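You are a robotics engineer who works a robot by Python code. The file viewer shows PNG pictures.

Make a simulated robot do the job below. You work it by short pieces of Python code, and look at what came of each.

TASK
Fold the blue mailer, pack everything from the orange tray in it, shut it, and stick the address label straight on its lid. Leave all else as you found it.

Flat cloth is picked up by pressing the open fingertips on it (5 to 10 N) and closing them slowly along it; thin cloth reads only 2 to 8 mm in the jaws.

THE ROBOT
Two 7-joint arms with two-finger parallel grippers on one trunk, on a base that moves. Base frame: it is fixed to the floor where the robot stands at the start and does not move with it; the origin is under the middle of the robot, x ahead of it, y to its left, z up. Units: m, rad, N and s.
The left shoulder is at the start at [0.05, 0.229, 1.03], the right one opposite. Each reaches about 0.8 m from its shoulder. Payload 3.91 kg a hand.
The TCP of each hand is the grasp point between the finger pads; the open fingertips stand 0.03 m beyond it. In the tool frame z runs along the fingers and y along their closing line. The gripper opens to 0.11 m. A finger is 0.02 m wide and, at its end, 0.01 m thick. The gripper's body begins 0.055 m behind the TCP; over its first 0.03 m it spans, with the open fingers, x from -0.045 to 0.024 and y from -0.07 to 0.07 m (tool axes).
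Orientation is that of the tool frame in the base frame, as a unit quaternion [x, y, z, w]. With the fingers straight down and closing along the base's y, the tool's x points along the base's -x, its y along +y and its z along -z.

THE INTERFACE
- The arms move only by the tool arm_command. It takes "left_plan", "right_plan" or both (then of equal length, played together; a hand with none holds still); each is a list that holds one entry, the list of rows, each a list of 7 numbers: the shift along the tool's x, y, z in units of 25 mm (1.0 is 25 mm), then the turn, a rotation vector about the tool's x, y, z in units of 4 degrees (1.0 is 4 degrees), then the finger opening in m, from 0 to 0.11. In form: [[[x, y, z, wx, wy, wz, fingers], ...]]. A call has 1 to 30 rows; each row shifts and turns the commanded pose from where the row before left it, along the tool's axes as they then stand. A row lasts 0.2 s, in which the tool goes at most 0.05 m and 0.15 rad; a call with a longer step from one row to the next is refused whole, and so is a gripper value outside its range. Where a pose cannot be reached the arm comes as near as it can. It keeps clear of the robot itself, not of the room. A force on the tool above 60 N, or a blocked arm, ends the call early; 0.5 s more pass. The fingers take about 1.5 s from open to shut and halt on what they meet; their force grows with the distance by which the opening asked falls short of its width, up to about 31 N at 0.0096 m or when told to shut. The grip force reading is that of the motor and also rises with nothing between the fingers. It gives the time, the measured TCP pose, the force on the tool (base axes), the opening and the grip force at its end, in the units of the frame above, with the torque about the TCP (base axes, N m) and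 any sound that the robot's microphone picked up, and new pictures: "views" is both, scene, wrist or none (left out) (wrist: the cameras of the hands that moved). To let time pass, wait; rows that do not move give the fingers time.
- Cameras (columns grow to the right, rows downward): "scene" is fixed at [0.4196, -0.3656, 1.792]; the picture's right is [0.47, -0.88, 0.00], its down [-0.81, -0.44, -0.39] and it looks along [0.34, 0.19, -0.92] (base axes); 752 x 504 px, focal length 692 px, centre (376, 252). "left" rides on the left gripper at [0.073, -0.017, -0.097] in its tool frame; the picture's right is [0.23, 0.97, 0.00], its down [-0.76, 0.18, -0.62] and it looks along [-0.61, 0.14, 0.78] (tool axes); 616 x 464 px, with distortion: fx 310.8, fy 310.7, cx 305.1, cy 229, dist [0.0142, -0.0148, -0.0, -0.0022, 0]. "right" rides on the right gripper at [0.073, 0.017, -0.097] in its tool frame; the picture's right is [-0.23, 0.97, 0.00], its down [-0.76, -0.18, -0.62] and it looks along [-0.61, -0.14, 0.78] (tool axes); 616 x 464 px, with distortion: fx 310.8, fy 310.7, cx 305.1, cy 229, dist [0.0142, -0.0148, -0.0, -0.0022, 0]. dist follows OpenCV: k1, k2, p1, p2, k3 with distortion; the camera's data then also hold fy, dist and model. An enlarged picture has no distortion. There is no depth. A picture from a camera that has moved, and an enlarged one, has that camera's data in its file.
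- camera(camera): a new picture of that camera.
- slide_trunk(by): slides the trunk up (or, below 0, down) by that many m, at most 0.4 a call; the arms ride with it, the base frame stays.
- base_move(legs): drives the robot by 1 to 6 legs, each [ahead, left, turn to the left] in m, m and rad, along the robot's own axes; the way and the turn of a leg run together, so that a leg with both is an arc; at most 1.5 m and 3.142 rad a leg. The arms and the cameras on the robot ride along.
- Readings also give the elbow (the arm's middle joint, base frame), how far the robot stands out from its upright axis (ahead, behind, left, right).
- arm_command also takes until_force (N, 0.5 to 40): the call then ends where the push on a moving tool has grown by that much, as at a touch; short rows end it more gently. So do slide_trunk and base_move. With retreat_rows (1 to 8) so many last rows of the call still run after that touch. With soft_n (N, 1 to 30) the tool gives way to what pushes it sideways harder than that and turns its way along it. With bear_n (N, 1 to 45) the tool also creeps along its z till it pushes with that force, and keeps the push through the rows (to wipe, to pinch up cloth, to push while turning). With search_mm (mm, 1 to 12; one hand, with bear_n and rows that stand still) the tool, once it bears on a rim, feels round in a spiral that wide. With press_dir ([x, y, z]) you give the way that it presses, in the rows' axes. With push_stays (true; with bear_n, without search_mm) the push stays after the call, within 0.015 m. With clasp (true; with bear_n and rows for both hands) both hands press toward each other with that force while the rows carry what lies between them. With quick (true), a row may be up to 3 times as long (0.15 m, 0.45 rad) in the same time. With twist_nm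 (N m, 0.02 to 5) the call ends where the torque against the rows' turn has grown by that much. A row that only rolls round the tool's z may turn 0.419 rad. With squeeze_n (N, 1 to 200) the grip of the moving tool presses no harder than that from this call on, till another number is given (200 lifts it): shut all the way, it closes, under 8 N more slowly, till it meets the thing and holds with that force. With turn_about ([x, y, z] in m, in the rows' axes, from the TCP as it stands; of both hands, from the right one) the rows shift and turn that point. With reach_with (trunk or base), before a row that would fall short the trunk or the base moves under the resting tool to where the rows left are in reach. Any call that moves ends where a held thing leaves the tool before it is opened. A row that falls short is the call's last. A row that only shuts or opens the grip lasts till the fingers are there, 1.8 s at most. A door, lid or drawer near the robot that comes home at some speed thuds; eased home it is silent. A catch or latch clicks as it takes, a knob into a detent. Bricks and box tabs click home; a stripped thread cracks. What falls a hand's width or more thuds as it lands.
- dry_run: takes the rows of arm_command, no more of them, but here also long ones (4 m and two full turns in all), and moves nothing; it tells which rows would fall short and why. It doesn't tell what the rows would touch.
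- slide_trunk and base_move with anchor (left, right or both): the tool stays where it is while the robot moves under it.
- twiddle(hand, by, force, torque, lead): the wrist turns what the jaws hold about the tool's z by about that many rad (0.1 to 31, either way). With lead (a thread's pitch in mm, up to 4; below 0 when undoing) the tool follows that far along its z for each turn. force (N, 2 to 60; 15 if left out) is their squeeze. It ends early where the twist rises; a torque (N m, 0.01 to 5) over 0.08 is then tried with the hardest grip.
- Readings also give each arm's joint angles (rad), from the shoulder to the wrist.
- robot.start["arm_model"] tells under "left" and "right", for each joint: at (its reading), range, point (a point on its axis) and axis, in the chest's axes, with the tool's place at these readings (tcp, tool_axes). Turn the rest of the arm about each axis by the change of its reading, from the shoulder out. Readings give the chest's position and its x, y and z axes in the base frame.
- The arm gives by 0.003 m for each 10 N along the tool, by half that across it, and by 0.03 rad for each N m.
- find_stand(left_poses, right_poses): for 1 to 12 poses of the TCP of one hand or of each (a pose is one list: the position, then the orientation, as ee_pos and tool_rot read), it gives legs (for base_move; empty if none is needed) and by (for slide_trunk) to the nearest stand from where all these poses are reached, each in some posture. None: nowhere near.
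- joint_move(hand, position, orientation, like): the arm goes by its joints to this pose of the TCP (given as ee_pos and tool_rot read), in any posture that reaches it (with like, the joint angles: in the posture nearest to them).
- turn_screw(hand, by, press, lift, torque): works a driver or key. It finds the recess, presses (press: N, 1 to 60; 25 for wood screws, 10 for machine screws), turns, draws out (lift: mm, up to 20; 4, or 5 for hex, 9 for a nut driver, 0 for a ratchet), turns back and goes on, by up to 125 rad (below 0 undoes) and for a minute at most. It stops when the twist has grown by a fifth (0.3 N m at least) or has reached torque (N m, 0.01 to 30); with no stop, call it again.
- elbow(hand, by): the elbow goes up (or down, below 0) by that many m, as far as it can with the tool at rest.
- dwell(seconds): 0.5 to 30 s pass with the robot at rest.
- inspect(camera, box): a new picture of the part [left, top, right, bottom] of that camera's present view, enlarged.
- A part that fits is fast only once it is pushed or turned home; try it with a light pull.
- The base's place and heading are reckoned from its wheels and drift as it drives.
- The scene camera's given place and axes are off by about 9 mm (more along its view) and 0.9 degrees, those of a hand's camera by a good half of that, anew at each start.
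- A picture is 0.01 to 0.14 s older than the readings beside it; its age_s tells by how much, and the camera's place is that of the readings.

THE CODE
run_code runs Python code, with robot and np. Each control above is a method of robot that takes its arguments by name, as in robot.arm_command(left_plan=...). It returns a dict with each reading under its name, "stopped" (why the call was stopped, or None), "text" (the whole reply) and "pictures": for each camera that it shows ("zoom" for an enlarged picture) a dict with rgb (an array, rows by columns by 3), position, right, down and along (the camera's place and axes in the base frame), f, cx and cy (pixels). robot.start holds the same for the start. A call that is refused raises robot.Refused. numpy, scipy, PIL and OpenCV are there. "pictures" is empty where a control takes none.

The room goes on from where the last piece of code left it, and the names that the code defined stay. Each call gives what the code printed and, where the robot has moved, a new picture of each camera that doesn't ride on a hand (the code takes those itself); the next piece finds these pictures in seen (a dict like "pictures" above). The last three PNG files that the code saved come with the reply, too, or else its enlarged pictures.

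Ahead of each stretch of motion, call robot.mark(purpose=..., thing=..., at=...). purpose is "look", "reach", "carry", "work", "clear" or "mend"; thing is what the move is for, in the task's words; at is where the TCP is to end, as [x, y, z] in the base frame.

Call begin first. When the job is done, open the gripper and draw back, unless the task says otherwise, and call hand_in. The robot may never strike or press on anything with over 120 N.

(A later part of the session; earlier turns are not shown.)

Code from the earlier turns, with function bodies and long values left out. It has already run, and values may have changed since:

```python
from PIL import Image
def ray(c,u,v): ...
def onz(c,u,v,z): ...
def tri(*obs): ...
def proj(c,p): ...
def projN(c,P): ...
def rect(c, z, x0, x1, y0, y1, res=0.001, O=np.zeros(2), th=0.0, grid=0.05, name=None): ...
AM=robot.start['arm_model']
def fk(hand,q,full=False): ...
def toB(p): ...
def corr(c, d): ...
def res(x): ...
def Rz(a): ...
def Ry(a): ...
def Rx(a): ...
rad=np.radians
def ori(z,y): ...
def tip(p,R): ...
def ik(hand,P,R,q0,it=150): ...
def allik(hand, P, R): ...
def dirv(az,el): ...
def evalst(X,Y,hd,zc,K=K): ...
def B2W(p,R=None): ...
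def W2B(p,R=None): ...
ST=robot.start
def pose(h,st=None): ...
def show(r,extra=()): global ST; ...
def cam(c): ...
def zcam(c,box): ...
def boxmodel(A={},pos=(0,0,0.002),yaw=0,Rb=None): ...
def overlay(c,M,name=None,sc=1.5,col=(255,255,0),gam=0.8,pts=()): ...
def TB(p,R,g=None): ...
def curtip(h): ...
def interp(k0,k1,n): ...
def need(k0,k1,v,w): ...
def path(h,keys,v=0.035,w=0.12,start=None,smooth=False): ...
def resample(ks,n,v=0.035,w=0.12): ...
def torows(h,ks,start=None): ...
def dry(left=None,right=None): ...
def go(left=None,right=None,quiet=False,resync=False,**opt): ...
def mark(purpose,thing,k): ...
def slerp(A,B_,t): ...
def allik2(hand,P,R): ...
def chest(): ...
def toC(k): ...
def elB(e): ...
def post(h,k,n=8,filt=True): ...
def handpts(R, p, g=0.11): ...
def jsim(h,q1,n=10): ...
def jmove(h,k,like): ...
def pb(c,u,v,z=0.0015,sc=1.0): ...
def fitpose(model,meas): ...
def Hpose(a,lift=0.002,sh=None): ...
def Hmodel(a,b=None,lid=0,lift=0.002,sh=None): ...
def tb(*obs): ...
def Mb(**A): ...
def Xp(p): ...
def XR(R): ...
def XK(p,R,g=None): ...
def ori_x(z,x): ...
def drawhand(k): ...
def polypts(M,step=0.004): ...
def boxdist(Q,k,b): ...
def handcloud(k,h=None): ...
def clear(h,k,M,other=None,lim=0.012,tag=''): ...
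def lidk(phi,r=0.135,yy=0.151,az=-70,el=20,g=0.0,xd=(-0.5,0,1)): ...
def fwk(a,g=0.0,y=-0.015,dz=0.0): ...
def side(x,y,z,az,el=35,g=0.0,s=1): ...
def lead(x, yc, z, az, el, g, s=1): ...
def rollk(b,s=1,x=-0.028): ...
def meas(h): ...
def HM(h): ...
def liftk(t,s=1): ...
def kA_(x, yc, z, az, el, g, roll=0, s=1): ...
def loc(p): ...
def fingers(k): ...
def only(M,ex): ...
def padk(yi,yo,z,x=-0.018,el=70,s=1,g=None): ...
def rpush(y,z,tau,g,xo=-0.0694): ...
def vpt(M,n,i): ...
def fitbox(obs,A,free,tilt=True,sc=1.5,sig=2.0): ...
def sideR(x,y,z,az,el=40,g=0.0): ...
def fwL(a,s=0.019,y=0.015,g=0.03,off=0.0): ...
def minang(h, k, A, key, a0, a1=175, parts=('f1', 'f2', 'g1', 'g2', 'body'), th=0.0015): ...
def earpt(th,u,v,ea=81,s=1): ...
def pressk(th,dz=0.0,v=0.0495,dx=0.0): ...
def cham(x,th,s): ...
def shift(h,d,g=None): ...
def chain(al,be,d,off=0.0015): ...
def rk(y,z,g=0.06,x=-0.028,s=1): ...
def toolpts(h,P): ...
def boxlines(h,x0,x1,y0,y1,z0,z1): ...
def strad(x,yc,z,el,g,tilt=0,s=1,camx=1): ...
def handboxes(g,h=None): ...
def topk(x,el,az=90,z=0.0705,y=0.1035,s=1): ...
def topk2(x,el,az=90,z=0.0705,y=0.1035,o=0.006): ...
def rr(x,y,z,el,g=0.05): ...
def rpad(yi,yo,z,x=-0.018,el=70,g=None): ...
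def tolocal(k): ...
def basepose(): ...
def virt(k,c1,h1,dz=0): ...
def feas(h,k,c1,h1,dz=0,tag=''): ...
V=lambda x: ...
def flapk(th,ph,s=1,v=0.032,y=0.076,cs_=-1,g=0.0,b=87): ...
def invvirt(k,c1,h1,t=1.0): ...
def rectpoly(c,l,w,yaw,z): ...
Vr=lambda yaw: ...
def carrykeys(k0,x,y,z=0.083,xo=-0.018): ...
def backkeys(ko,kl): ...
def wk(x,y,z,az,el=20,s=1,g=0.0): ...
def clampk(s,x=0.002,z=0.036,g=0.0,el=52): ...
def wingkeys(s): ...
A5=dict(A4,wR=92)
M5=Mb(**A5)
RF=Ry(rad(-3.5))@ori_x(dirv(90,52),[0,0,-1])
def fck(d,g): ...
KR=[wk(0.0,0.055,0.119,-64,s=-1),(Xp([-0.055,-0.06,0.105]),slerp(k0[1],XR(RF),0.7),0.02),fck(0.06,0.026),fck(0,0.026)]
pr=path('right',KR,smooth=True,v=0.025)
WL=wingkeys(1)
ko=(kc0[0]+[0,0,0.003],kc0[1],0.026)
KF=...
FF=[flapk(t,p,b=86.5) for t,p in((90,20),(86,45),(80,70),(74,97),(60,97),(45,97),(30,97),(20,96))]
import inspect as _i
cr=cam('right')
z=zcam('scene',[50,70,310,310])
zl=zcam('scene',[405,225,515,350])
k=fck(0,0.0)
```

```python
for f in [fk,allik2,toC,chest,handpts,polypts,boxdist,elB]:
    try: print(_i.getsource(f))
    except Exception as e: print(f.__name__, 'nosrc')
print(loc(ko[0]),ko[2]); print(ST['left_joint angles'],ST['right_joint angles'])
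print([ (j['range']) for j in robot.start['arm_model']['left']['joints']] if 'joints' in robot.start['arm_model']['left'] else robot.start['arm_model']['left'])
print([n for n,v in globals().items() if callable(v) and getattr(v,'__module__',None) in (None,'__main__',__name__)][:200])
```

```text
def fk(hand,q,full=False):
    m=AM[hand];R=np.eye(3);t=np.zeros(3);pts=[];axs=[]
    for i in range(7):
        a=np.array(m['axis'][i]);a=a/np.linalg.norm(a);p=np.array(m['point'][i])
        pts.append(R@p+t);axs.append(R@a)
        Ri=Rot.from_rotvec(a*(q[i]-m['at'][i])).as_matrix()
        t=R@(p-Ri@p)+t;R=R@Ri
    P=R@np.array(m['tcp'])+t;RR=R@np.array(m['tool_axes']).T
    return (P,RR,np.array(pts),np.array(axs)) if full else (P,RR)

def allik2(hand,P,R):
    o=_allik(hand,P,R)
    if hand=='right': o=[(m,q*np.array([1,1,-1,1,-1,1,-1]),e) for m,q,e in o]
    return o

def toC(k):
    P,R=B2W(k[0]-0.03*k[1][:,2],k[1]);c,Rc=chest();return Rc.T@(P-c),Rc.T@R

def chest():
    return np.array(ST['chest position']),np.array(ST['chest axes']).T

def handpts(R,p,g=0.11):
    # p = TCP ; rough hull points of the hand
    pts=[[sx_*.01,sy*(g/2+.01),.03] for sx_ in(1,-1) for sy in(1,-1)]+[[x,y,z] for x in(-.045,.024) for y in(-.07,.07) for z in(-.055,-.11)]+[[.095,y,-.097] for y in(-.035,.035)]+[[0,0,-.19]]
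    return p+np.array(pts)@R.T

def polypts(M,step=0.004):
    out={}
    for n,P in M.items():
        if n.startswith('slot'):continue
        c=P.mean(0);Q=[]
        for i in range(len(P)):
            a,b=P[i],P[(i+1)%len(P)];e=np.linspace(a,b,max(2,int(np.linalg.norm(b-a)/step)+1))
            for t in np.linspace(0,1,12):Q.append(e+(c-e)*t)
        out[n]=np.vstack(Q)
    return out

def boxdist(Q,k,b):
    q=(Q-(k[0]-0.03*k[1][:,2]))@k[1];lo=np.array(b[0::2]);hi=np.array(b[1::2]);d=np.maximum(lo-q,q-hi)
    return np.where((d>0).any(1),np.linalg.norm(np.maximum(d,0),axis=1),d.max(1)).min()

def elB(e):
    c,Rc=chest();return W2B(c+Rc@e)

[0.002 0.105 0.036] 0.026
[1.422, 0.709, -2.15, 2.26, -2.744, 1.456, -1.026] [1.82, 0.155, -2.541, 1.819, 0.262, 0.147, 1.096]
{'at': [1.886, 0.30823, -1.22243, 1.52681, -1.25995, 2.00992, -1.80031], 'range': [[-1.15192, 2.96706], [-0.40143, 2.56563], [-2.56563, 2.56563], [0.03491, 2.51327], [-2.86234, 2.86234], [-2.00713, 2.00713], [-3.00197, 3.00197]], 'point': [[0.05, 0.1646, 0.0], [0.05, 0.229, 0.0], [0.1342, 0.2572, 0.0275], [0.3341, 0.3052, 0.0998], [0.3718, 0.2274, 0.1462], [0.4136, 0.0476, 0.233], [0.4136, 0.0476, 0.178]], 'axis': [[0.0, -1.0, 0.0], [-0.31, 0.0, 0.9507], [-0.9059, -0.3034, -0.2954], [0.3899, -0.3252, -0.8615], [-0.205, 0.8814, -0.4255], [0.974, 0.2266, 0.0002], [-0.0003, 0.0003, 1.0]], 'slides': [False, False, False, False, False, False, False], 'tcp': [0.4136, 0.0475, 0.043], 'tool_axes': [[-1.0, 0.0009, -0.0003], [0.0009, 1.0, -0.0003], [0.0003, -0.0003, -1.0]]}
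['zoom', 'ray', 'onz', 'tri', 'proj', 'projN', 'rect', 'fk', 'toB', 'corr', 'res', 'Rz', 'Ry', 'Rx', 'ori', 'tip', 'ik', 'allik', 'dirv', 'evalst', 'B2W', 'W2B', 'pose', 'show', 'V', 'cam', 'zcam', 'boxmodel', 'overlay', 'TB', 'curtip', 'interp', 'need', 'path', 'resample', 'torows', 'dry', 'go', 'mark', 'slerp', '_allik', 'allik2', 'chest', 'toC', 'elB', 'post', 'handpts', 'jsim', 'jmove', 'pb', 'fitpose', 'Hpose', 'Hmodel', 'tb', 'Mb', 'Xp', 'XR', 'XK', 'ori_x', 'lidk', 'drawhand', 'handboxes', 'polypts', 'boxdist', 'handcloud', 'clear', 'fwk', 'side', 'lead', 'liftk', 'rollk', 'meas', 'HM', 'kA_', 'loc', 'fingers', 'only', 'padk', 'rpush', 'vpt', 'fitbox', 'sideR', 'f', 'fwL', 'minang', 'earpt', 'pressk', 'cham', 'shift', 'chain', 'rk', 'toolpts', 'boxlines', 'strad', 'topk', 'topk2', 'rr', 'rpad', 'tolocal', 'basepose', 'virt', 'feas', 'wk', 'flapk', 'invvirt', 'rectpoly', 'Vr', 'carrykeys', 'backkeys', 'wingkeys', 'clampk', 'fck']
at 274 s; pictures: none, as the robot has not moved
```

```python
def track(h,keys,q0,pr_=True,n=4):
    lo,hi=np.array(AM[h]['range']).T;q=np.array(q0,float);out=[];prev=None
    for k in keys:
        for kk in ([k] if prev is None else interp(prev,k,n)):
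            P,R=toC(kk);q,e=ik(h,P,R,q)
        prev=k;out.append(q.copy())
        if pr_: print(loc(k[0]).round(3),q.round(2),'m%.2f err%.3f'%(np.minimum(q-lo,hi-q).min(),e),'elbow',elB(fk(h,q,True)[2][3]).round(2))
    return out
def q2k(h,q,g=0.0):
    c,Rc=chest();p,R=fk(h,q);pB,RR=W2B(c+Rc@p,Rc@R);return (pB+0.03*RR[:,2],RR,g)
MT=dict(M5);MT['tray']=np.array([[0.09,0.34,0.025],[0.36,0.34,0.025],[0.36,0.51,0.025],[0.09,0.51,0.025]])
kl=clampk(1,-0.02,0.095,0.026)
qs=track('left',[ko,kl],ST['left_joint angles'])
k1=wk(0.104,0.19,0.121,-65)
q1=track('left',[k1],[0.05,0.6,0.05,1.8,-1.55,1.0,2.14])[0]
for t in np.linspace(0,1,13):
    q=qs[-1]+(q1-qs[-1])*t;k=q2k('left',q,0.026)
    clear('left',k,MT,other=meas('right'),lim=0.03,tag='%.2f %s z%s elb%s'%(t,loc(k[0]).round(3),k[1][:,2].round(1),elB(fk('left',q,True)[2][3]).round(2)))
```

```text
[0.002 0.105 0.036] [ 1.42  0.71 -2.15  2.26 -2.74  1.46 -1.02] m0.12 err0.000 elbow [0.03 0.46 0.34]
[-0.02   0.104  0.095] [ 1.52  0.73 -2.07  2.44 -2.6   1.59 -1.03] m0.08 err0.000 elbow [0.03 0.46 0.37]
[0.104 0.19  0.121] [-0.06  0.68  0.19  1.76 -1.42  1.07  2.04] m0.75 err0.000 elbow [-0.19  0.55  0.15]
0.00 [-0.02   0.104  0.095] z[ 0.6 -0.1 -0.8] elb[0.03 0.46 0.37] bench 90 | f1-oL 26, f1-iL 29, f2-oL 29, f2-iL 26
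0.08 [-0.03   0.075  0.086] z[ 0.5 -0.1 -0.9] elb[0.03 0.46 0.34] bench 77 | f1-f 28, f1-efL 19, f1-oL 19, f1-iL 14, g1-oL 30, g1-iL 28
0.17 [-0.039  0.047  0.081] z[ 0.4 -0.2 -0.9] elb[0.02 0.46 0.31] bench 72 | f1-f 13, g1-f 25
0.25 [-0.044  0.023  0.082] z[ 0.3 -0.2 -0.9] elb[0.01 0.47 0.28] bench 74 | f1-f 11, g1-f 28
0.33 [-0.045  0.003  0.086] z[ 0.2 -0.3 -0.9] elb[-0.    0.47  0.26] bench 80 | f1-f 15
0.42 [-0.04  -0.01   0.094] z[ 0.  -0.4 -0.9] elb[-0.02  0.47  0.23] bench 90 | f1-f 27, f1-HAND 27
0.50 [-0.029 -0.015  0.103] z[-0.  -0.5 -0.9] elb[-0.04  0.48  0.21] bench 92 | f1-HAND 19, g1-HAND 21, cam-t 23
0.58 [-0.012 -0.012  0.112] z[-0.1 -0.6 -0.8] elb[-0.06  0.49  0.19] bench 97 | f1-HAND 25, cam-lid 10, cam-t -9, stalk-lid 25, stalk-t 13
0.67 [0.01  0.003 0.119] z[-0.1 -0.7 -0.7] elb[-0.08  0.5   0.18] bench 103 | wrist-t 27, wrist-wL 19, cam-lid -2, cam-t -2, cam-wL -5, stalk-lid 16, stalk-t 9, stalk-wL 9
0.75 [0.036 0.03  0.124] z[-0.  -0.8 -0.6] elb[-0.11  0.51  0.16] bench 104 | f1-lid 19, g1-lid 18, g1-t 23, g1-wL 25, body-lid 6, body-t 1, body-wL 12, wrist-wL 15, cam-wL 9, stalk-wL 14
0.83 [0.063 0.07  0.125] z[ 0.  -0.9 -0.5] elb[-0.13  0.52  0.16] bench 102 | f1-lid -5, f1-wL 6, f2-lid 15, f2-wL 18, g1-lid -7, g1-t 22, g1-wL -8, g2-lid 18, g2-wL 15, body-t 26, body-wL -4
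0.92 [0.086 0.124 0.124] z[ 0.2 -0.9 -0.4] elb[-0.16  0.53  0.15] bench 79 | f1-wL 25, f2-lid 21, f2-wL -5, g1-wL 23, g2-wL -5
1.00 [0.104 0.19  0.121] z[ 0.3 -0.9 -0.3] elb[-0.19  0.55  0.15] bench 71 |
at 274 s; pictures: none, as the robot has not moved
```

```python
def swiv(h,k,step=2):
    P,R=toC(k);o=allik2(h,P,R);sg=1 if h=='left' else -1
    o=[a for a in o if a[2][1]*sg>0.1 and (a[1][5]>0)]
    o.sort(key=lambda a:a[1][0])
    for a in o[::step]: print('   m%.2f'%a[0],a[1].round(2),'elbowB',elB(a[2]).round(2))
for nm,k in [('clamp',ko),('lift',kl),('out',XK([0.0,0.19,0.12],ori_x(dirv(-35,38),[-0.5,0,-1]),0.0)),('k1',k1)]:
    print(nm);swiv('left',k)
```

```text
clamp
   m0.03 [-0.26 -0.28 -0.17  2.26  2.68  1.36 -2.97] elbowB [-0.35  0.3   0.1 ]
   m0.13 [-0.22 -0.1  -0.26  2.26  2.73  1.45 -2.8 ] elbowB [-0.32  0.35  0.08]
   m0.06 [-0.17  0.08 -0.36  2.26  2.8   1.52 -2.62] elbowB [-0.29  0.39  0.08]
   m0.01 [ 1.06  0.81 -1.76  2.26 -2.85  1.56 -1.29] elbowB [-0.01  0.5   0.27]
   m0.09 [ 1.31  0.75 -2.03  2.26 -2.78  1.49 -1.11] elbowB [0.02 0.47 0.32]
   m0.15 [ 1.52  0.65 -2.26  2.26 -2.71  1.42 -0.93] elbowB [0.04 0.44 0.36]
   m0.12 [ 1.68  0.52 -2.44  2.26 -2.66  1.34 -0.76] elbowB [0.04 0.4  0.4 ]
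lift
   m0.08 [-0.2  -0.2  -0.31  2.44  2.64  1.63 -2.92] elbowB [-0.32  0.31  0.09]
   m0.08 [-0.13 -0.02 -0.38  2.44  2.72  1.72 -2.74] elbowB [-0.29  0.36  0.08]
   m0.04 [-0.05  0.16 -0.47  2.44  2.82  1.8  -2.55] elbowB [-0.25  0.4   0.08]
   m0.07 [ 0.92  0.82 -1.46  2.44 -2.8   1.78 -1.44] elbowB [-0.02  0.5   0.25]
   m0.08 [ 1.21  0.81 -1.75  2.44 -2.7   1.71 -1.25] elbowB [0.01 0.49 0.3 ]
   m0.08 [ 1.47  0.75 -2.02  2.44 -2.62  1.61 -1.07] elbowB [0.03 0.47 0.36]
   m0.08 [ 1.68  0.65 -2.23  2.44 -2.56  1.51 -0.9 ] elbowB [0.04 0.44 0.4 ]
   m0.08 [ 1.85  0.52 -2.41  2.44 -2.51  1.39 -0.74] elbowB [0.04 0.41 0.45]
   m0.02 [ 1.98  0.36 -2.54  2.44 -2.48  1.27 -0.57] elbowB [0.03 0.36 0.49]
out
   m0.03 [-0.82  2.47 -0.25  2.48  2.43  0.94 -0.23] elbowB [-0.02  0.48  0.54]
   m0.03 [-0.79  2.38 -0.24  2.48  2.46  0.88 -0.33] elbowB [-0.03  0.51  0.53]
   m0.03 [-0.74  1.22  0.21  2.48 -2.69  0.67 -2.19] elbowB [-0.22  0.66  0.3 ]
   m0.03 [-0.69  2.09 -0.2   2.48  2.62  0.71 -0.67] elbowB [-0.07  0.58  0.49]
   m0.03 [-0.64  2.   -0.21  2.48  2.7   0.66 -0.82] elbowB [-0.08  0.6   0.48]
   m0.03 [-0.61  0.93  0.21  2.48 -2.5   0.82 -2.57] elbowB [-0.26  0.63  0.23]
   m0.03 [-0.57  0.84  0.23  2.48 -2.46  0.89 -2.67] elbowB [-0.27  0.61  0.21]
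   m0.03 [-0.51  0.65  0.26  2.48 -2.41  1.02 -2.86] elbowB [-0.29  0.58  0.17]
   m0.03 [-0.3   0.09  0.41  2.48 -2.43  1.42  2.95] elbowB [-0.32  0.42  0.09]
   m0.03 [-0.22 -0.08  0.49  2.48 -2.47  1.55  2.79] elbowB [-0.32  0.37  0.08]
   m0.03 [-0.12 -0.25  0.58  2.48 -2.54  1.67  2.63] elbowB [-0.3   0.31  0.09]
   m0.01 [ 1.81 -0.39  2.46  2.48  2.58  1.72  0.74] elbowB [-0.03  0.17  0.44]
k1
   m0.04 [-1.11  1.97  0.27  1.76  0.87  0.64  0.48] elbowB [-0.05  0.59  0.43]
   m0.08 [-1.07  2.45 -0.18  1.76  1.44  1.09  0.22] elbowB [0.01 0.48 0.48]
   m0.09 [-1.06  2.37 -0.12  1.76  1.37  1.01  0.24] elbowB [-0.    0.5   0.48]
   m0.10 [-1.05  2.29 -0.06  1.76  1.29  0.93  0.26] elbowB [-0.01  0.52  0.47]
   m0.75 [-0.09  0.91  0.01  1.76 -1.18  0.83  1.96] elbowB [-0.18  0.59  0.2 ]
   m0.75 [-0.09  0.83  0.08  1.76 -1.26  0.91  2.  ] elbowB [-0.18  0.58  0.18]
   m0.75 [-0.07  1.07 -0.14  1.76 -0.96  0.69  1.85] elbowB [-0.16  0.62  0.24]
   m0.75 [-0.04  1.15 -0.24  1.76 -0.83  0.63  1.76] elbowB [-0.15  0.62  0.26]
   m0.75 [-0.01  0.52  0.3   1.76 -1.56  1.23  2.06] elbowB [-0.19  0.51  0.12]
   m0.75 [ 0.02  1.23 -0.37  1.76 -0.68  0.57  1.66] elbowB [-0.15  0.63  0.28]
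   m0.53 [ 0.09  0.3   0.47  1.76 -1.75  1.48  2.04] elbowB [-0.19  0.44  0.1 ]
   m0.75 [ 0.14  1.3  -0.54  1.76 -0.5   0.52  1.53] elbowB [-0.13  0.63  0.3 ]
   m0.29 [ 0.22  0.1   0.65  1.76 -1.95  1.71  1.97] elbowB [-0.17  0.38  0.09]
   m0.15 [ 0.32 -0.02  0.78  1.76 -2.09  1.86  1.9 ] elbowB [-0.16  0.33  0.1 ]
   m0.08 [ 0.38 -0.07  0.85  1.76 -2.17  1.93  1.85] elbowB [-0.15  0.31  0.11]
   m0.75 [ 0.71  1.4  -1.24  1.76 -0.08  0.48  1.2 ] elbowB [-0.11  0.63  0.34]
   m0.32 [ 1.59  1.37 -2.24  1.76  0.36  0.5   0.85] elbowB [-0.09  0.62  0.38]
   m0.13 [ 1.7  -0.01  2.38  1.76  2.12  1.88  0.38] elbowB [0.03 0.27 0.41]
   m0.06 [1.8  0.12 2.51 1.76 1.97 1.73 0.31] elbowB [0.04 0.31 0.44]
at 274 s; pictures: none, as the robot has not moved
```

```python
PPall=polypts(MT,0.008);PPall['HAND']=handcloud(meas('right'),'right')
QO=np.vstack([v[::3] for v in PPall.values()]);print(len(QO))
def mind(h,k,Q=None):
    Q=QO if Q is None else Q
    return min(boxdist(Q,k,b) for b in handboxes(k[2],h).values())
def evalroute(kA,kB,qB):
    qA=track('left',[kl,kA],qs[-1],False,3)[-1]
    lo,hi=np.array(AM['left']['range']).T
    if np.linalg.norm(q2k('left',qA)[0]-kA[0])>0.003 or np.minimum(qA-lo,hi-qA).min()<0.04: return None
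    ks=[q2k('left',qA+(qB-qA)*t,0.026) for t in np.linspace(0,1,11)]
    d=min(mind('left',k) for k in ks);zmin=min(handcloud(k,'left')[:,2].min() for k in ks)
    P=np.array([kl[0]]+[k[0] for k in ks]+[WL[0][0]]);L=np.linalg.norm(np.diff(P,axis=0),axis=1).sum()
    return d,zmin,L,qA
WL=wingkeys(1)
rng=np.random.default_rng(0);resl=[]
import time as _t;t0=_t.time()
while _t.time()-t0<40:
    a=[rng.uniform(-0.02,0.08),rng.uniform(0.105,0.3),rng.uniform(0.095,0.2)];az=rng.uniform(-15,10);el=rng.uniform(45,75)
    kA=XK(a,ori_x(dirv(az,el),[-1,0,-1]),0.026)
    b=[rng.uniform(0.105,0.14),rng.uniform(0.16,0.27),rng.uniform(0.12,0.17)]
    kB=wk(*b,-65)
    like=[[-0.01,0.52,0.3,1.76,-1.56,1.23,2.06],[-0.09,0.91,0.01,1.76,-1.18,0.83,1.96],[-0.04,1.15,-0.24,1.76,-0.83,0.63,1.76],[0.14,1.3,-0.54,1.76,-0.5,0.52,1.53],[0.71,1.4,-1.24,1.76,-0.08,0.48,1.2]][rng.integers(5)]
    qB=track('left',[kB],like,False)[0]
    e=evalroute(kA,kB,qB)
    if e and min(mind('left',k) for k in interp(kl,kA,4))>0.015: resl.append((e,a,az,el,b,qB))
ok=[r_ for r_ in resl if r_[0][0]>0.025 and r_[0][1]>0.04];ok.sort(key=lambda r_:r_[0][2]);print(len(resl),len(ok))
for r_ in ok[:10]: print(np.round(r_[0][:3],3),np.round(r_[1],3),round(r_[2]),round(r_[3]),np.round(r_[4],3),r_[0][3].round(2),r_[5].round(2))
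```

```text
4132
112 7
[0.038 0.103 0.509] [0.033 0.265 0.154] -12 64 [0.111 0.251 0.154] [ 1.94  1.55 -2.09  2.34 -2.02  1.17 -2.07] [-0.03  1.45 -0.37  1.68 -0.28  0.68  1.4 ]
[0.035 0.11  0.517] [0.064 0.293 0.171] -8 60 [0.132 0.237 0.161] [ 1.98  1.59 -2.08  2.27 -2.04  1.14 -2.16] [ 0.2   1.36 -0.49  1.64 -0.46  0.69  1.57]
[0.039 0.09  0.535] [0.004 0.295 0.104] -11 62 [0.132 0.254 0.163] [ 1.83  1.72 -2.2   2.39 -2.26  1.02 -2.09] [-0.03  1.23 -0.12  1.61 -0.71  0.82  1.73]
[0.052 0.084 0.545] [0.005 0.299 0.099] -12 59 [0.13  0.262 0.162] [ 1.81  1.75 -2.22  2.39 -2.33  0.95 -2.08] [-0.06  1.24 -0.09  1.6  -0.68  0.84  1.7 ]
[0.031 0.088 0.556] [0.08  0.29  0.143] 4 60 [0.124 0.246 0.141] [ 1.91  1.45 -2.14  2.22 -2.18  1.15 -1.96] [ 0.1   1.36 -0.45  1.62 -0.4   0.7   1.47]
[0.043 0.094 0.557] [0.029 0.295 0.176] -7 53 [0.135 0.257 0.146] [ 2.28  1.83 -2.36  2.46 -2.23  1.2  -2.17] [ 0.    1.19 -0.15  1.56 -0.73  0.85  1.7 ]
[0.039 0.083 0.561] [0.029 0.298 0.114] 9 69 [0.122 0.249 0.15 ] [ 1.88  1.49 -2.16  2.28 -2.1   1.22 -1.97] [ 0.08  1.39 -0.43  1.64 -0.37  0.7   1.47]
at 274 s; pictures: none, as the robot has not moved
```

```python
def dryq(left=None,right=None):
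    kw={}
    for h,ks in(('left',left),('right',right)):
        if ks: kw[h+'_plan']=[torows(h,ks)[0]]
    try: return robot.dry_run(**kw)['text']
    except Exception as e: return 'ERR '+str(e)
for y in (0.2,0.24,0.28):
  for x,z in ((0.02,0.11),(0.06,0.11),(0.05,0.14)):
    for az,el in ((-10,55),(-30,40)):
        kA=XK([x,y,z],ori_x(dirv(az,el),[-np.cos(rad(az)),-np.sin(rad(az)),-1]),0.01)
        ks=[ko,kl]+interp(kl,kA,4)+interp(kA,wk(0.115,y-0.02,0.121,-65),5)+WL
        print(y,x,z,az,el,dryq(left=ks)[:150])
```

```text
0.2 0.02 0.11 -10 55 every row is in reach
0.2 0.02 0.11 -30 40 left hand would fall short: row 4, 5, 6, 7, 8, 9 (row 4: joint 4, 5 at its end (1 is at the shoulder); short by 0.013 m and 0.07 rad; another posture 
0.2 0.06 0.11 -10 55 every row is in reach
0.2 0.06 0.11 -30 40 every row is in reach
0.2 0.05 0.14 -10 55 every row is in reach
0.2 0.05 0.14 -30 40 every row is in reach
0.24 0.02 0.11 -10 55 left hand would fall short: row 14, 15, 16, 17 (row 14: joint 1, 7 at its end (1 is at the shoulder); short by 0.021 m and 0.017 rad; another posture 
0.24 0.02 0.11 -30 40 left hand would fall short: row 4, 5, 6, 7, 8, 9, 10, 11 (row 4: joint 4 at its end (1 is at the shoulder); short by 0.035 m and 0.122 rad; another po
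0.24 0.06 0.11 -10 55 left hand would fall short: row 14, 15, 16, 17 (row 14: joint 1, 7 at its end (1 is at the shoulder); short by 0.021 m and 0.017 rad; another posture 
0.24 0.06 0.11 -30 40 left hand would fall short: row 14, 15, 16, 17 (row 14: joint 1, 7 at its end (1 is at the shoulder); short by 0.021 m and 0.017 rad; another posture 
0.24 0.05 0.14 -10 55 left hand would fall short: row 14, 15, 16, 17 (row 14: joint 1, 7 at its end (1 is at the shoulder); short by 0.022 m and 0.017 rad; another posture 
0.24 0.05 0.14 -30 40 left hand would fall short: row 14, 15, 16, 17 (row 14: joint 1, 7 at its end (1 is at the shoulder); short by 0.021 m and 0.017 rad; another posture 
0.28 0.02 0.11 -10 55 left hand would fall short: row 14, 15, 16, 17 (row 14: joint 1, 7 at its end (1 is at the shoulder); short by 0.021 m and 0.017 rad; another posture 
0.28 0.02 0.11 -30 40 left hand would fall short: row 3, 4, 5, 6, 7, 8, 9, 10, 11, 12, 14, 15, 16, 17 (row 3: joint 4 at its end (1 is at the shoulder); short by 0.006 m an
0.28 0.06 0.11 -10 55 left hand would fall short: row 14, 15, 16, 17 (row 14: joint 1, 7 at its end (1 is at the shoulder); short by 0.021 m and 0.017 rad; another posture 
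0.28 0.06 0.11 -30 40 left hand would fall short: row 14, 15, 16, 17 (row 14: joint 1, 7 at its end (1 is at the shoulder); short by 0.022 m and 0.017 rad; another posture 
0.28 0.05 0.14 -10 55 left hand would fall short: row 14, 15, 16, 17 (row 14: joint 1, 7 at its end (1 is at the shoulder); short by 0.021 m and 0.017 rad; another posture 
0.28 0.05 0.14 -30 40 left hand would fall short: row 4, 14, 15, 16, 17 (row 4: joint 4 at its end (1 is at the shoulder); short by 0.051 m and 0.14 rad; another posture of
at 274 s; pictures: scene
```

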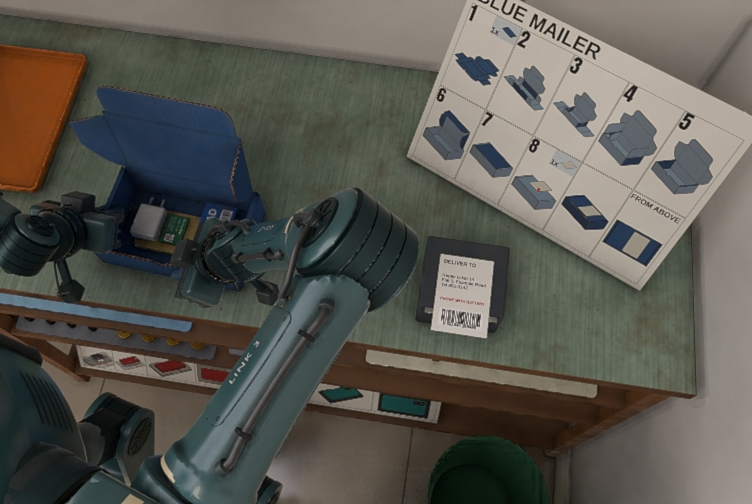

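```python
for (x,y,z,az,el) in [(0.06,0.2,0.11,-10,55),(0.06,0.2,0.11,-30,40),(0.05,0.2,0.14,-30,40),(0.04,0.19,0.115,-15,50)]:
    kA=XK([x,y,z],ori_x(dirv(az,el),[-np.cos(rad(az)),-np.sin(rad(az)),-1]),0.01)
    kB=wk(0.115,0.18,0.121,-65)
    ks=[kl]+interp(kl,kA,3)+interp(kA,kB,4)+WL+KF+FF
    print(x,y,z,az,el,len(ks),dryq(left=ks)[:400])
kA=XK([0.05,0.195,0.115],ori_x(dirv(-12,52),[-1,0.2,-1]),0.01)
pl=path('left',[kl,kA,wk(0.125,0.19,0.121,-60,25),WL[0]],start=ko,smooth=True);print(len(pl),dryq(left=pl))
for i,k in enumerate(pl): clear('left',k,MT,other=meas('right'),lim=0.015,tag=str(i)+str(loc(k[0]).round(3)))
_=track('left',pl,ST['left_joint angles'])
```

```text
0.06 0.2 0.11 -10 55 26 left hand would fall short: row 20, 21, 22, 23, 24, 25, 26 (row 20: joint 5, 7 at its end (1 is at the shoulder); short by 0.005 m and 0.07 rad; another posture of the arm reaches the last pose; with reach_with the robot looks for a place from which the rows are in reach)
0.06 0.2 0.11 -30 40 26 left hand would fall short: row 20, 21, 22, 23, 24, 25, 26 (row 20: joint 5, 7 at its end (1 is at the shoulder); short by 0.005 m and 0.07 rad; another posture of the arm reaches the last pose; with reach_with the robot looks for a place from which the rows are in reach)
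0.05 0.2 0.14 -30 40 26 left hand would fall short: row 20, 21, 22, 23, 24, 25, 26 (row 20: joint 5, 7 at its end (1 is at the shoulder); short by 0.005 m and 0.07 rad; another posture of the arm reaches the last pose; with reach_with the robot looks for a place from which the rows are in reach)
0.04 0.19 0.115 -15 50 26 left hand would fall short: row 20, 21, 22, 23, 24, 25, 26 (row 20: joint 5, 7 at its end (1 is at the shoulder); short by 0.005 m and 0.07 rad; another posture of the arm reaches the last pose; with reach_with the robot looks for a place from which the rows are in reach)
14 every row is in reach
0[-0.009  0.105  0.067] bench 62 | f1-efL 15, f1-oL 10, f2-efL 14, f2-iL 8
1[-0.006  0.12   0.093] bench 88 | 
2[0.011 0.145 0.104] bench 99 | 
3[0.031 0.168 0.109] bench 104 | 
4[0.049 0.182 0.113] bench 107 | 
5[0.062 0.189 0.115] bench 109 | 
6[0.073 0.192 0.117] bench 110 | 
7[0.083 0.193 0.118] bench 110 | 
8[0.092 0.192 0.118] bench 111 | 
9[0.1   0.191 0.119] bench 104 | 
10[0.108 0.188 0.12 ] bench 96 | 
11[0.115 0.183 0.12 ] bench 88 | 
12[0.118 0.17  0.121] bench 79 | 
13[0.109 0.138 0.12 ] bench 70 | 
[-0.009  0.105  0.067] [ 1.48  0.73 -2.12  2.36 -2.68  1.52 -1.03] m0.16 err0.000 elbow [0.03 0.46 0.36]
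[-0.006  0.12   0.093] [ 1.56  0.82 -2.12  2.43 -2.64  1.49 -1.11] m0.08 err0.000 elbow [0.02 0.49 0.38]
[0.011 0.145 0.104] [ 1.64  0.98 -2.15  2.44 -2.65  1.35 -1.27] m0.07 err0.000 elbow [-0.    0.53  0.39]
[0.031 0.168 0.109] [ 1.7   1.14 -2.2   2.42 -2.66  1.17 -1.45] m0.09 err0.000 elbow [-0.03  0.57  0.4 ]
[0.049 0.182 0.113] [ 1.74  1.27 -2.23  2.38 -2.69  0.98 -1.63] m0.13 err0.000 elbow [-0.06  0.6   0.39]
[0.062 0.189 0.115] [ 1.76  1.36 -2.25  2.33 -2.7   0.81 -1.77] m0.16 err0.000 elbow [-0.08  0.62  0.39]
[0.073 0.192 0.117] [ 1.77  1.41 -2.27  2.28 -2.71  0.64 -1.89] m0.15 err0.000 elbow [-0.1   0.63  0.39]
[0.083 0.193 0.118] [ 1.78  1.44 -2.29  2.21 -2.7   0.47 -2.  ] m0.16 err0.000 elbow [-0.11  0.63  0.39]
[0.092 0.192 0.118] [ 1.79  1.45 -2.32  2.14 -2.68  0.3  -2.1 ] m0.18 err0.000 elbow [-0.11  0.63  0.39]
[0.1   0.191 0.119] [ 1.82  1.43 -2.37  2.06 -2.64  0.13 -2.21] m0.20 err0.000 elbow [-0.11  0.63  0.39]
[0.108 0.188 0.12 ] [ 1.85  1.4  -2.44  1.98 -2.64 -0.05 -2.26] m0.13 err0.000 elbow [-0.1   0.63  0.39]
[0.115 0.183 0.12 ] [ 1.81  1.35 -2.42  1.89 -2.66 -0.21 -2.29] m0.14 err0.000 elbow [-0.09  0.62  0.39]
[0.118 0.17  0.121] [ 1.72  1.3  -2.36  1.81 -2.63 -0.34 -2.36] m0.20 err0.000 elbow [-0.07  0.61  0.39]
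[0.109 0.138 0.12 ] [ 1.59  1.25 -2.25  1.8  -2.53 -0.39 -2.49] m0.32 err0.000 elbow [-0.06  0.6   0.38]
at 274 s; pictures: scene
```

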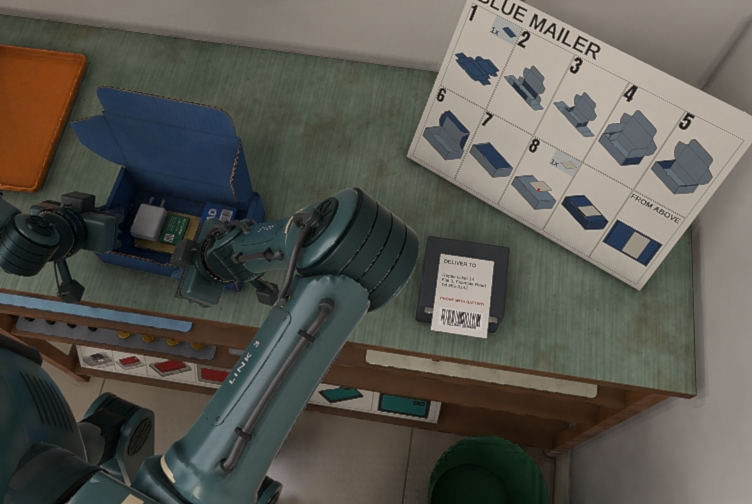

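```python
for (x,y,z,az,el) in [(0.06,0.2,0.12,-50,58),(0.06,0.2,0.12,-70,50),(0.08,0.2,0.12,-15,15),(0.08,0.2,0.12,-35,10),(0.08,0.2,0.13,-30,20)]:
    k0=XK([0.04,0.18,0.11],ori_x(dirv(-5,52),[-1,0,-1]),0.01)
    kA=XK([x,y,z],ori_x(dirv(az,el),[-np.cos(rad(az)),-np.sin(rad(az)),-1]),0.01)
    kB=wk(0.115,0.18,0.121,-65)
    ks=[kl,k0]+interp(k0,kA,3)+interp(kA,kB,4)+WL+KF+FF
    print(x,y,z,az,el,len(ks),dryq(left=ks)[:130])
    q=track('left',[ko]+ks[:10],ST['left_joint angles'],False,6);print('   ',q[2].round(2),q[5].round(2),q[-1].round(2))
```

```text
0.06 0.2 0.12 -50 58 27 left hand would fall short: row 6, 7, 8, 9, 10, 11, 12, 21, 22, 23, 24, 25, 26, 27 (row 6: joint 3, 7 at its end (1 is at the shou
    [ 1.68  1.15 -2.15  2.39 -2.61  1.22 -1.38] [ 1.95  1.4  -2.28  2.14 -1.78  0.7  -2.99] [ 1.58  1.25 -2.25  1.8  -2.53 -0.39 -2.49]
0.06 0.2 0.12 -70 50 27 left hand would fall short: row 5, 6, 7, 8, 9, 10, 11, 21, 22, 23, 24, 25, 26, 27 (row 5: joint 3, 7 at its end (1 is at the shoul
    [ 1.68  1.15 -2.15  2.39 -2.61  1.22 -1.38] [ 2.06  1.28 -2.57  2.15 -1.97  0.38 -3.  ] [ 1.6   1.25 -2.27  1.8  -2.51 -0.39 -2.5 ]
0.08 0.2 0.12 -15 15 27 left hand would fall short: row 3, 4, 5, 6, 7, 21, 22, 23, 24, 25, 26, 27 (row 3: joint 5 at its end (1 is at the shoulder); short
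    [ 1.68  1.15 -2.15  2.39 -2.61  1.22 -1.38] [-0.42  0.35  0.14  2.26 -2.86  0.55 -3.  ] [ 1.37  1.29 -1.98  1.8  -2.76 -0.35 -2.3 ]
0.08 0.2 0.12 -35 10 27 left hand would fall short: row 3, 4, 5, 21, 22, 23, 24, 25, 26, 27 (row 3: joint 5 at its end (1 is at the shoulder); short by 0.
    [ 1.68  1.15 -2.15  2.39 -2.61  1.22 -1.38] [-0.5   0.87  0.03  2.1  -2.51  0.07 -3.  ] [ 1.37  1.29 -1.98  1.8  -2.77 -0.35 -2.3 ]
0.08 0.2 0.13 -30 20 27 left hand would fall short: row 3, 21, 22, 23, 24, 25, 26, 27 (row 3: joint 5 at its end (1 is at the shoulder); short by 0.003 m 
    [ 1.68  1.15 -2.15  2.39 -2.61  1.22 -1.38] [-0.46  0.95  0.04  2.24 -2.84  0.41 -2.56] [ 1.37  1.29 -1.98  1.8  -2.77 -0.35 -2.3 ]
at 274 s; pictures: scene
```

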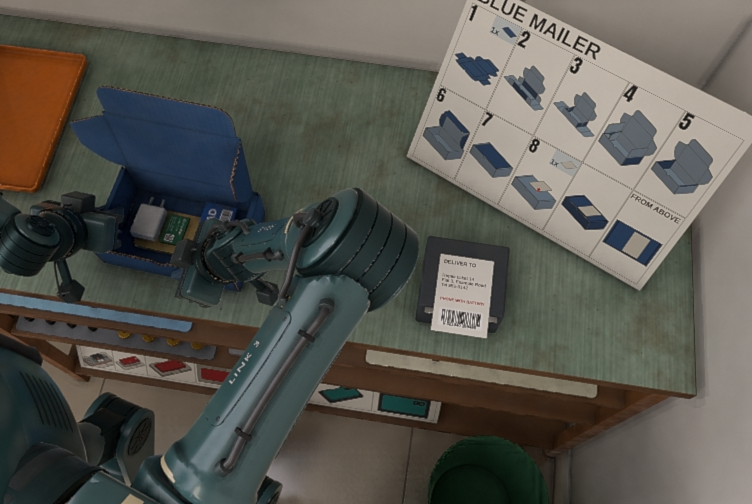

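```python
def rollk_(k,a): return (k[0],k[1]@Rz(rad(a)),k[2])
WLu=[rollk_(k,180) for k in WL]
KFu=[rollk_(KF[0],180),rollk_(KF[1],-90),KF[2],KF[3]]
for k in KF: print(loc(k[0]).round(3),k[1][:,2].round(2),k[1][:,0].round(2))
for (x,y,z,az,el,ro) in [(0.06,0.2,0.12,-50,58,90),(0.06,0.2,0.12,-70,50,90),(0.06,0.22,0.12,-40,60,90),(0.06,0.22,0.12,-40,50,90),(0.06,0.24,0.12,-40,50,90),(0.08,0.2,0.12,-60,65,100)]:
  for sg in (1,):
    k0=rollk_(XK([0.04,0.18,0.11],ori_x(dirv(-5,52),[-1,0,-1]),0.01),30*sg)
    kA=rollk_(XK([x,y,z],ori_x(dirv(az,el),[-np.cos(rad(az)),-np.sin(rad(az)),-1]),0.01),ro*sg)
    kB=rollk_(wk(0.115,0.18,0.121,-65),180)
    ks=[kl,k0]+interp(k0,kA,3)+interp(kA,kB,4)+WLu+KFu+FF
    print(x,y,z,az,el,len(ks),dryq(left=ks[:15])[:130],'||',dryq(left=ks)[:200])
    q=track('left',[ko]+ks,ST['left_joint angles'],False,6);print('   ',q[2].round(2),q[5].round(2),q[10].round(2),q[15].round(2),q[19].round(2))
```

```text
[-0.     0.058  0.123] [ 0.29 -0.89 -0.34] [-0.1   0.33 -0.94]
[-0.    0.13  0.2 ] [ 0.03 -0.99 -0.11] [-0.06  0.1  -0.99]
[0.08  0.125 0.225] [-0.11 -0.99  0.  ] [-0.06  0.01 -1.  ]
[0.08  0.076 0.225] [-0.11 -0.99  0.  ] [-0.06  0.01 -1.  ]
0.06 0.2 0.12 -50 58 27 left hand would fall short: row 4, 5, 6, 7, 8, 9, 10, 11, 12, 13, 14, 15 (row 4: joint 3, 7 at its end (1 is at the shoulder); sho || left hand would fall short: row 4, 5, 6, 7, 8, 9, 10, 11, 12, 13, 14, 15, 16, 17, 18, 19, 20, 21, 22, 23, 24, 25, 26, 27 (row 4: joint 3, 7 at its end (1 is at the shoulder); short by 0.008 m and 0.26
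    [ 1.82  1.1  -2.31  2.39 -2.61  1.18 -1.83] [ 1.93  0.89 -2.57  2.21 -2.86  0.66 -3.  ] [ 2.62 -0.4  -2.57  2.51 -2.86  1.19 -3.  ] [ 2.6  -0.4  -2.57  2.51 -2.86  1.1  -3.  ] [ 2.97 -0.4  -2.57  2.51 -2.86  2.01 -3.  ]
0.06 0.2 0.12 -70 50 27 left hand would fall short: row 4, 5, 6, 7, 8, 9, 10, 11, 12, 13, 14, 15 (row 4: joint 3, 7 at its end (1 is at the shoulder); sho || left hand would fall short: row 4, 5, 6, 7, 8, 9, 10, 11, 12, 13, 14, 15, 16, 17, 18, 19, 20, 21, 22, 23, 24, 25, 26, 27 (row 4: joint 3, 7 at its end (1 is at the shoulder); short by 0.012 m and 0.43
    [ 1.82  1.1  -2.31  2.39 -2.61  1.18 -1.83] [ 1.97  0.8  -2.57  2.01 -2.86  0.21 -3.  ] [ 2.62 -0.4  -2.57  2.51 -2.86  1.19 -3.  ] [ 2.6  -0.4  -2.57  2.51 -2.86  1.1  -3.  ] [ 2.97 -0.4  -2.57  2.51 -2.86  2.01 -3.  ]
0.06 0.22 0.12 -40 60 27 left hand would fall short: row 4, 5, 6, 7, 8, 9, 10, 11, 12, 13, 14, 15 (row 4: joint 3, 7 at its end (1 is at the shoulder); sho || left hand would fall short: row 4, 5, 6, 7, 8, 9, 10, 11, 12, 13, 14, 15, 16, 17, 18, 19, 20, 21, 22, 23, 24, 25, 26, 27 (row 4: joint 3, 7 at its end (1 is at the shoulder); short by 0.009 m and 0.20
    [ 1.82  1.1  -2.31  2.39 -2.61  1.18 -1.83] [ 1.9   0.99 -2.57  2.25 -2.86  0.76 -3.  ] [ 2.62 -0.4  -2.57  2.51 -2.86  1.19 -3.  ] [ 2.6  -0.4  -2.57  2.51 -2.86  1.1  -3.  ] [ 2.97 -0.4  -2.57  2.51 -2.86  2.01 -3.  ]
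0.06 0.22 0.12 -40 50 27 left hand would fall short: row 4, 5, 6, 7, 8, 9, 10, 11, 12, 13, 14, 15 (row 4: joint 3, 7 at its end (1 is at the shoulder); sho || left hand would fall short: row 4, 5, 6, 7, 8, 9, 10, 11, 12, 13, 14, 15, 16, 17, 18, 19, 20, 21, 22, 23, 24, 25, 26, 27 (row 4: joint 3, 7 at its end (1 is at the shoulder); short by 0.005 m and 0.12
    [ 1.82  1.1  -2.31  2.39 -2.61  1.18 -1.83] [ 1.95  1.02 -2.57  2.25 -2.86  0.73 -3.  ] [ 2.62 -0.4  -2.57  2.51 -2.86  1.19 -3.  ] [ 2.6  -0.4  -2.57  2.51 -2.86  1.1  -3.  ] [ 2.97 -0.4  -2.57  2.51 -2.86  2.01 -3.  ]
0.06 0.24 0.12 -40 50 27 left hand would fall short: row 4, 5, 6, 7, 8, 9, 10, 11, 12, 13, 14, 15 (row 4: joint 3, 7 at its end (1 is at the shoulder); sho || left hand would fall short: row 4, 5, 6, 7, 8, 9, 10, 11, 12, 13, 14, 15, 16, 17, 18, 19, 20, 21, 22, 23, 24, 25, 26, 27 (row 4: joint 3, 7 at its end (1 is at the shoulder); short by 0.01 m and 0.192
    [ 1.82  1.1  -2.31  2.39 -2.61  1.18 -1.83] [ 1.94  1.04 -2.57  2.24 -2.86  0.73 -3.  ] [ 2.62 -0.4  -2.57  2.51 -2.86  1.19 -3.  ] [ 2.6  -0.4  -2.57  2.51 -2.86  1.1  -3.  ] [ 2.97 -0.4  -2.57  2.51 -2.86  2.01 -3.  ]
0.08 0.2 0.12 -60 65 27 left hand would fall short: row 4, 5, 6, 7, 8, 9, 10, 11, 12, 13, 14, 15 (row 4: joint 3, 7 at its end (1 is at the shoulder); sho || left hand would fall short: row 4, 5, 6, 7, 8, 9, 10, 11, 12, 13, 14, 15, 16, 17, 18, 19, 20, 21, 22, 23, 24, 25, 26, 27 (row 4: joint 3, 7 at its end (1 is at the shoulder); short by 0.016 m and 0.52
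    [ 1.82  1.1  -2.31  2.39 -2.61  1.18 -1.83] [ 1.93  0.69 -2.57  2.13 -2.86  0.6  -3.  ] [ 2.62 -0.4  -2.57  2.51 -2.86  1.19 -3.  ] [ 2.6  -0.4  -2.57  2.51 -2.86  1.1  -3.  ] [ 2.97 -0.4  -2.57  2.51 -2.86  2.01 -3.  ]
at 274 s; pictures: scene
```

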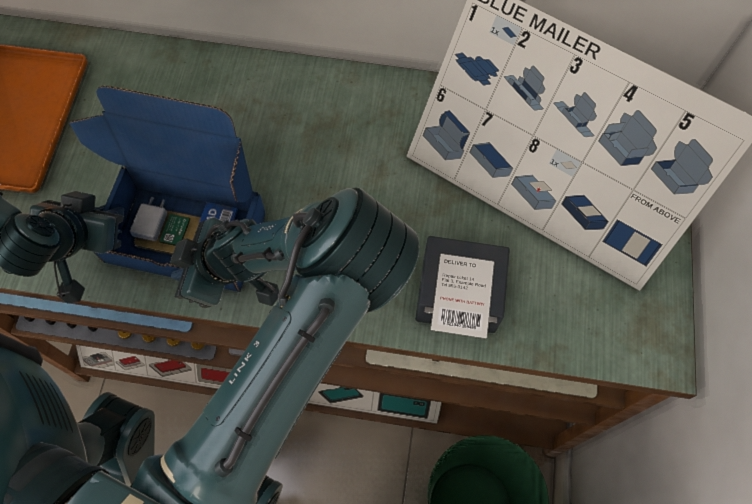

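```python
KFu=[rollk_(KF[0],180),rollk_(KF[1],90),KF[2],KF[3]]
for (x,y,z,az,el,ro) in [(0.06,0.2,0.12,-50,58,90),(0.06,0.2,0.12,-70,50,90),(0.06,0.22,0.12,-40,60,90),(0.06,0.22,0.12,-40,50,90),(0.06,0.24,0.12,-40,50,90),(0.08,0.2,0.12,-60,65,100)]:
  for sg in (-1,):
    k0=rollk_(XK([0.04,0.18,0.11],ori_x(dirv(-5,52),[-1,0,-1]),0.01),30*sg)
    kA=rollk_(XK([x,y,z],ori_x(dirv(az,el),[-np.cos(rad(az)),-np.sin(rad(az)),-1]),0.01),ro*sg)
    kB=rollk_(wk(0.115,0.18,0.121,-65),180)
    ks=[kl,k0]+interp(k0,kA,3)+interp(kA,kB,4)+WLu+KFu+FF
    print(x,y,z,az,el,len(ks),dryq(left=ks[:15])[:130],'||',dryq(left=ks)[:200])
    q=track('left',[ko]+ks,ST['left_joint angles'],False,6);print('   ',q[2].round(2),q[5].round(2),q[10].round(2),q[15].round(2),q[19].round(2))
```

```text
0.06 0.2 0.12 -50 58 27 every row is in reach || every row is in reach
    [ 1.56  1.17 -2.01  2.39 -2.61  1.25 -0.91] [ 1.65  1.43 -1.95  2.14 -1.8   0.76 -1.44] [ 1.12  1.31 -1.68  1.8   0.13  0.33 -2.1 ] [ 0.68  1.17 -1.23  2.05  0.51 -0.09 -2.59] [ 1.83  1.   -2.5   1.64  0.69  1.01  0.75]
0.06 0.2 0.12 -70 50 27 every row is in reach || every row is in reach
    [ 1.56  1.17 -2.01  2.39 -2.61  1.25 -0.91] [ 1.65  1.45 -1.99  1.98 -1.24  0.66 -2.29] [ 1.24  1.3  -1.82  1.8   0.24  0.34 -2.19] [ 0.63  1.16 -1.16  2.05  0.7  -0.1  -2.79] [ 1.83  1.   -2.5   1.64  0.69  1.01  0.75]
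0.06 0.22 0.12 -40 60 27 every row is in reach || every row is in reach
    [ 1.56  1.17 -2.01  2.39 -2.61  1.25 -0.91] [ 1.64  1.46 -1.93  2.17 -1.92  0.83 -1.2 ] [ 1.11  1.31 -1.67  1.8   0.12  0.33 -2.09] [ 0.68  1.17 -1.23  2.05  0.49 -0.09 -2.56] [ 1.83  1.   -2.5   1.64  0.69  1.01  0.75]
0.06 0.22 0.12 -40 50 27 every row is in reach || every row is in reach
    [ 1.56  1.17 -2.01  2.39 -2.61  1.25 -0.91] [ 1.59  1.55 -1.97  2.22 -2.09  0.61 -1.15] [ 1.14  1.31 -1.7   1.8   0.15  0.33 -2.11] [ 0.67  1.17 -1.22  2.05  0.54 -0.09 -2.62] [ 1.83  1.   -2.5   1.64  0.69  1.01  0.75]
0.06 0.24 0.12 -40 50 27 every row is in reach || every row is in reach
    [ 1.56  1.17 -2.01  2.39 -2.61  1.25 -0.91] [ 1.6   1.61 -1.98  2.2  -1.99  0.59 -1.28] [ 1.17  1.3  -1.75  1.8   0.18  0.33 -2.14] [ 0.66  1.17 -1.2   2.05  0.59 -0.09 -2.68] [ 1.83  1.   -2.5   1.64  0.69  1.01  0.75]
0.08 0.2 0.12 -60 65 27 every row is in reach || every row is in reach
    [ 1.56  1.17 -2.01  2.39 -2.61  1.25 -0.91] [ 1.67  1.3  -1.91  1.97 -1.57  0.9  -1.57] [ 1.08  1.31 -1.64  1.8   0.09  0.33 -2.07] [ 0.69  1.17 -1.24  2.05  0.45 -0.09 -2.52] [ 1.83  1.   -2.5   1.64  0.69  1.01  0.75]
at 274 s; pictures: scene
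```

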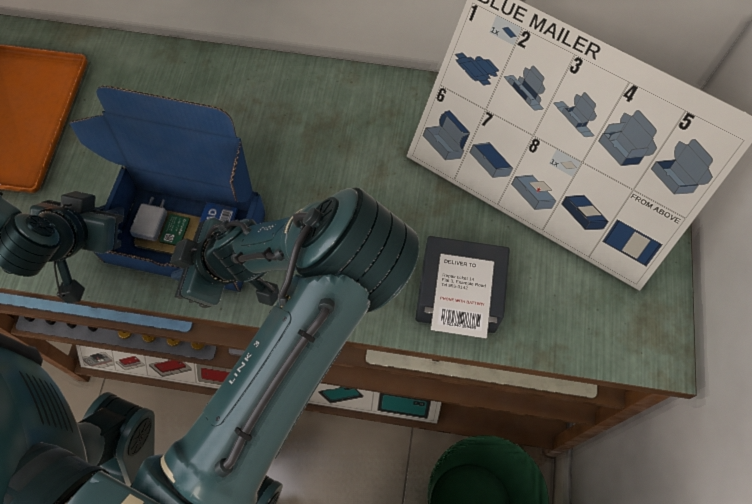

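```python
k0=rollk_(XK([0.025,0.175,0.112],ori_x(dirv(-8,54),[-1,0,-1]),0.015),-30)
kA=rollk_(XK([0.065,0.205,0.12],ori_x(dirv(-55,55),[-np.cos(rad(-55)),-np.sin(rad(-55)),-1]),0.0),-90)
kB=rollk_(wk(0.122,0.19,0.121,-65,25),-165)
pl=path('left',[kl,k0,kA,kB,WLu[0]],start=ko,smooth=True,w=0.135);print(len(pl),dryq(left=pl))
for i,k in enumerate(pl): clear('left',k,MT,other=meas('right'),lim=0.025,tag=str(i)+str(loc(k[0]).round(3)))
for k,w_ in zip(WLu,[13,30,70,90,130,170]): clear('left',k,Mb(**dict(A5,wL=w_)),other=meas('right'),lim=0.02,tag='W'+str(loc(k[0]).round(3)))
print(dryq(left=pl[::2]+WLu+KFu+FF[::2]))
```

```text
21 every row is in reach
0[-0.009  0.105  0.068] bench 62 | f1-efL 15, f1-oL 10, f1-iL 17, f2-efL 14, f2-oL 16, f2-iL 9, g1-efL 21, g1-oL 17, g1-iL 22, g2-efL 21, g2-oL 21, g2-iL 16
1[-0.01   0.118  0.094] bench 87 | f2-oL 24, f2-iL 24
2[-0.     0.135  0.102] bench 94 | 
3[0.011 0.153 0.107] bench 98 | 
4[0.023 0.168 0.11 ] bench 101 | 
5[0.034 0.181 0.114] bench 104 | 
6[0.044 0.19  0.116] bench 108 | 
7[0.054 0.195 0.118] bench 111 | 
8[0.062 0.198 0.119] bench 113 | 
9[0.069 0.2   0.119] bench 113 | 
10[0.076 0.2   0.12 ] bench 112 | 
11[0.082 0.2   0.12 ] bench 112 | 
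12[0.088 0.199 0.12 ] bench 111 | 
13[0.094 0.197 0.121] bench 111 | 
14[0.1   0.196 0.121] bench 110 | 
15[0.105 0.193 0.121] bench 110 | 
16[0.11  0.19  0.121] bench 110 | 
17[0.114 0.185 0.121] bench 110 | 
18[0.116 0.177 0.121] bench 111 | 
19[0.115 0.162 0.12 ] bench 111 | 
20[0.109 0.138 0.12 ] bench 112 | g1-wL 21
W[0.109 0.138 0.12 ] bench 112 | 
W[0.053 0.134 0.12 ] bench 112 | f1-wL -2, f2-wL -0, g1-wL 6, g2-wL 6
W[0.026 0.119 0.12 ] bench 112 | f1-wL -0, f2-wL 2, g1-wL 19, g2-wL 20
W[0.015 0.095 0.12 ] bench 112 | f1-wL 5, f2-wL -2, g1-wL 18, g2-wL 17
W[0.031 0.066 0.12 ] bench 112 | f1-wL 2, f2-wL -1, g2-wL 17
W[0.061 0.051 0.12 ] bench 112 | f1-lid 12, f1-wL 3, f2-lid 3, f2-wL -3, g1-wL 16, g2-lid 8, g2-wL 4
every row is in reach
at 274 s; pictures: scene
```

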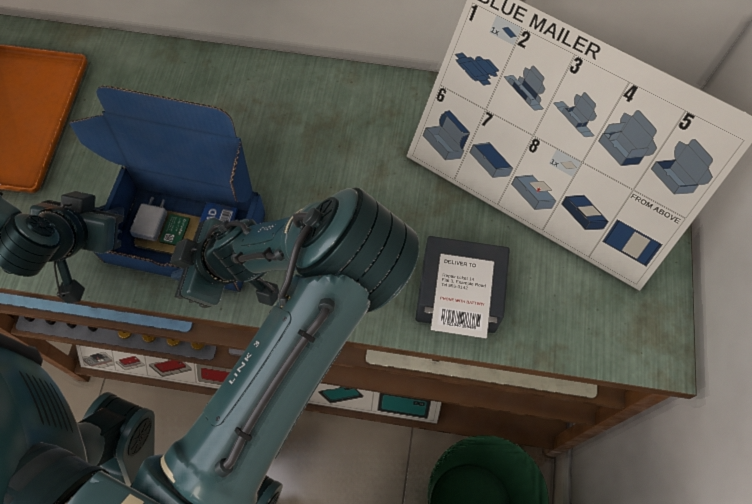

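```python
mark('reach','blue mailer left lid wing',WLu[0])
kop=curtip('left');kop=(kop[0],kop[1],0.026)
r=go(left=[kop]+pl)
print(loc(meas('left')[0]),ST['left_joint angles'],W2B(np.array(ST['left_elbow'])))
cl=cam('left');overlay(cl,M5,'l0.png',sc=1.3)
z=zcam('scene',[20,70,300,310]);overlay(z,M5,'s1.png',sc=1.3)
```

```text
t 279.4 stopped: None
  left tipB [0.1605 0.2195 0.1214] z [ 0.31 -0.89 -0.34] y [-0.95 -0.33  0.  ] F_B [ 0.1 -0.1  0.2] T_B [-0.03  0.02  0.02] w 0.0002 gf 20.5
  right tipB [-0.0323  0.08    0.0311] z [ 0.12  0.6  -0.79] y [-0.99  0.11 -0.06] F_B [-2.1 -1.   7.8] T_B [-0.22  0.1  -0.06] w 0.0029 gf 30.5
  | left joints allow a turn about the tool's z of: [1.92, -5.585]
[0.1084 0.1385 0.1214] [1.103, 1.309, -1.662, 1.801, 0.12, 0.335, -2.089] [-0.0799  0.611   0.3426]
at 279 s; pictures: scene, l0.png, s1.png
```

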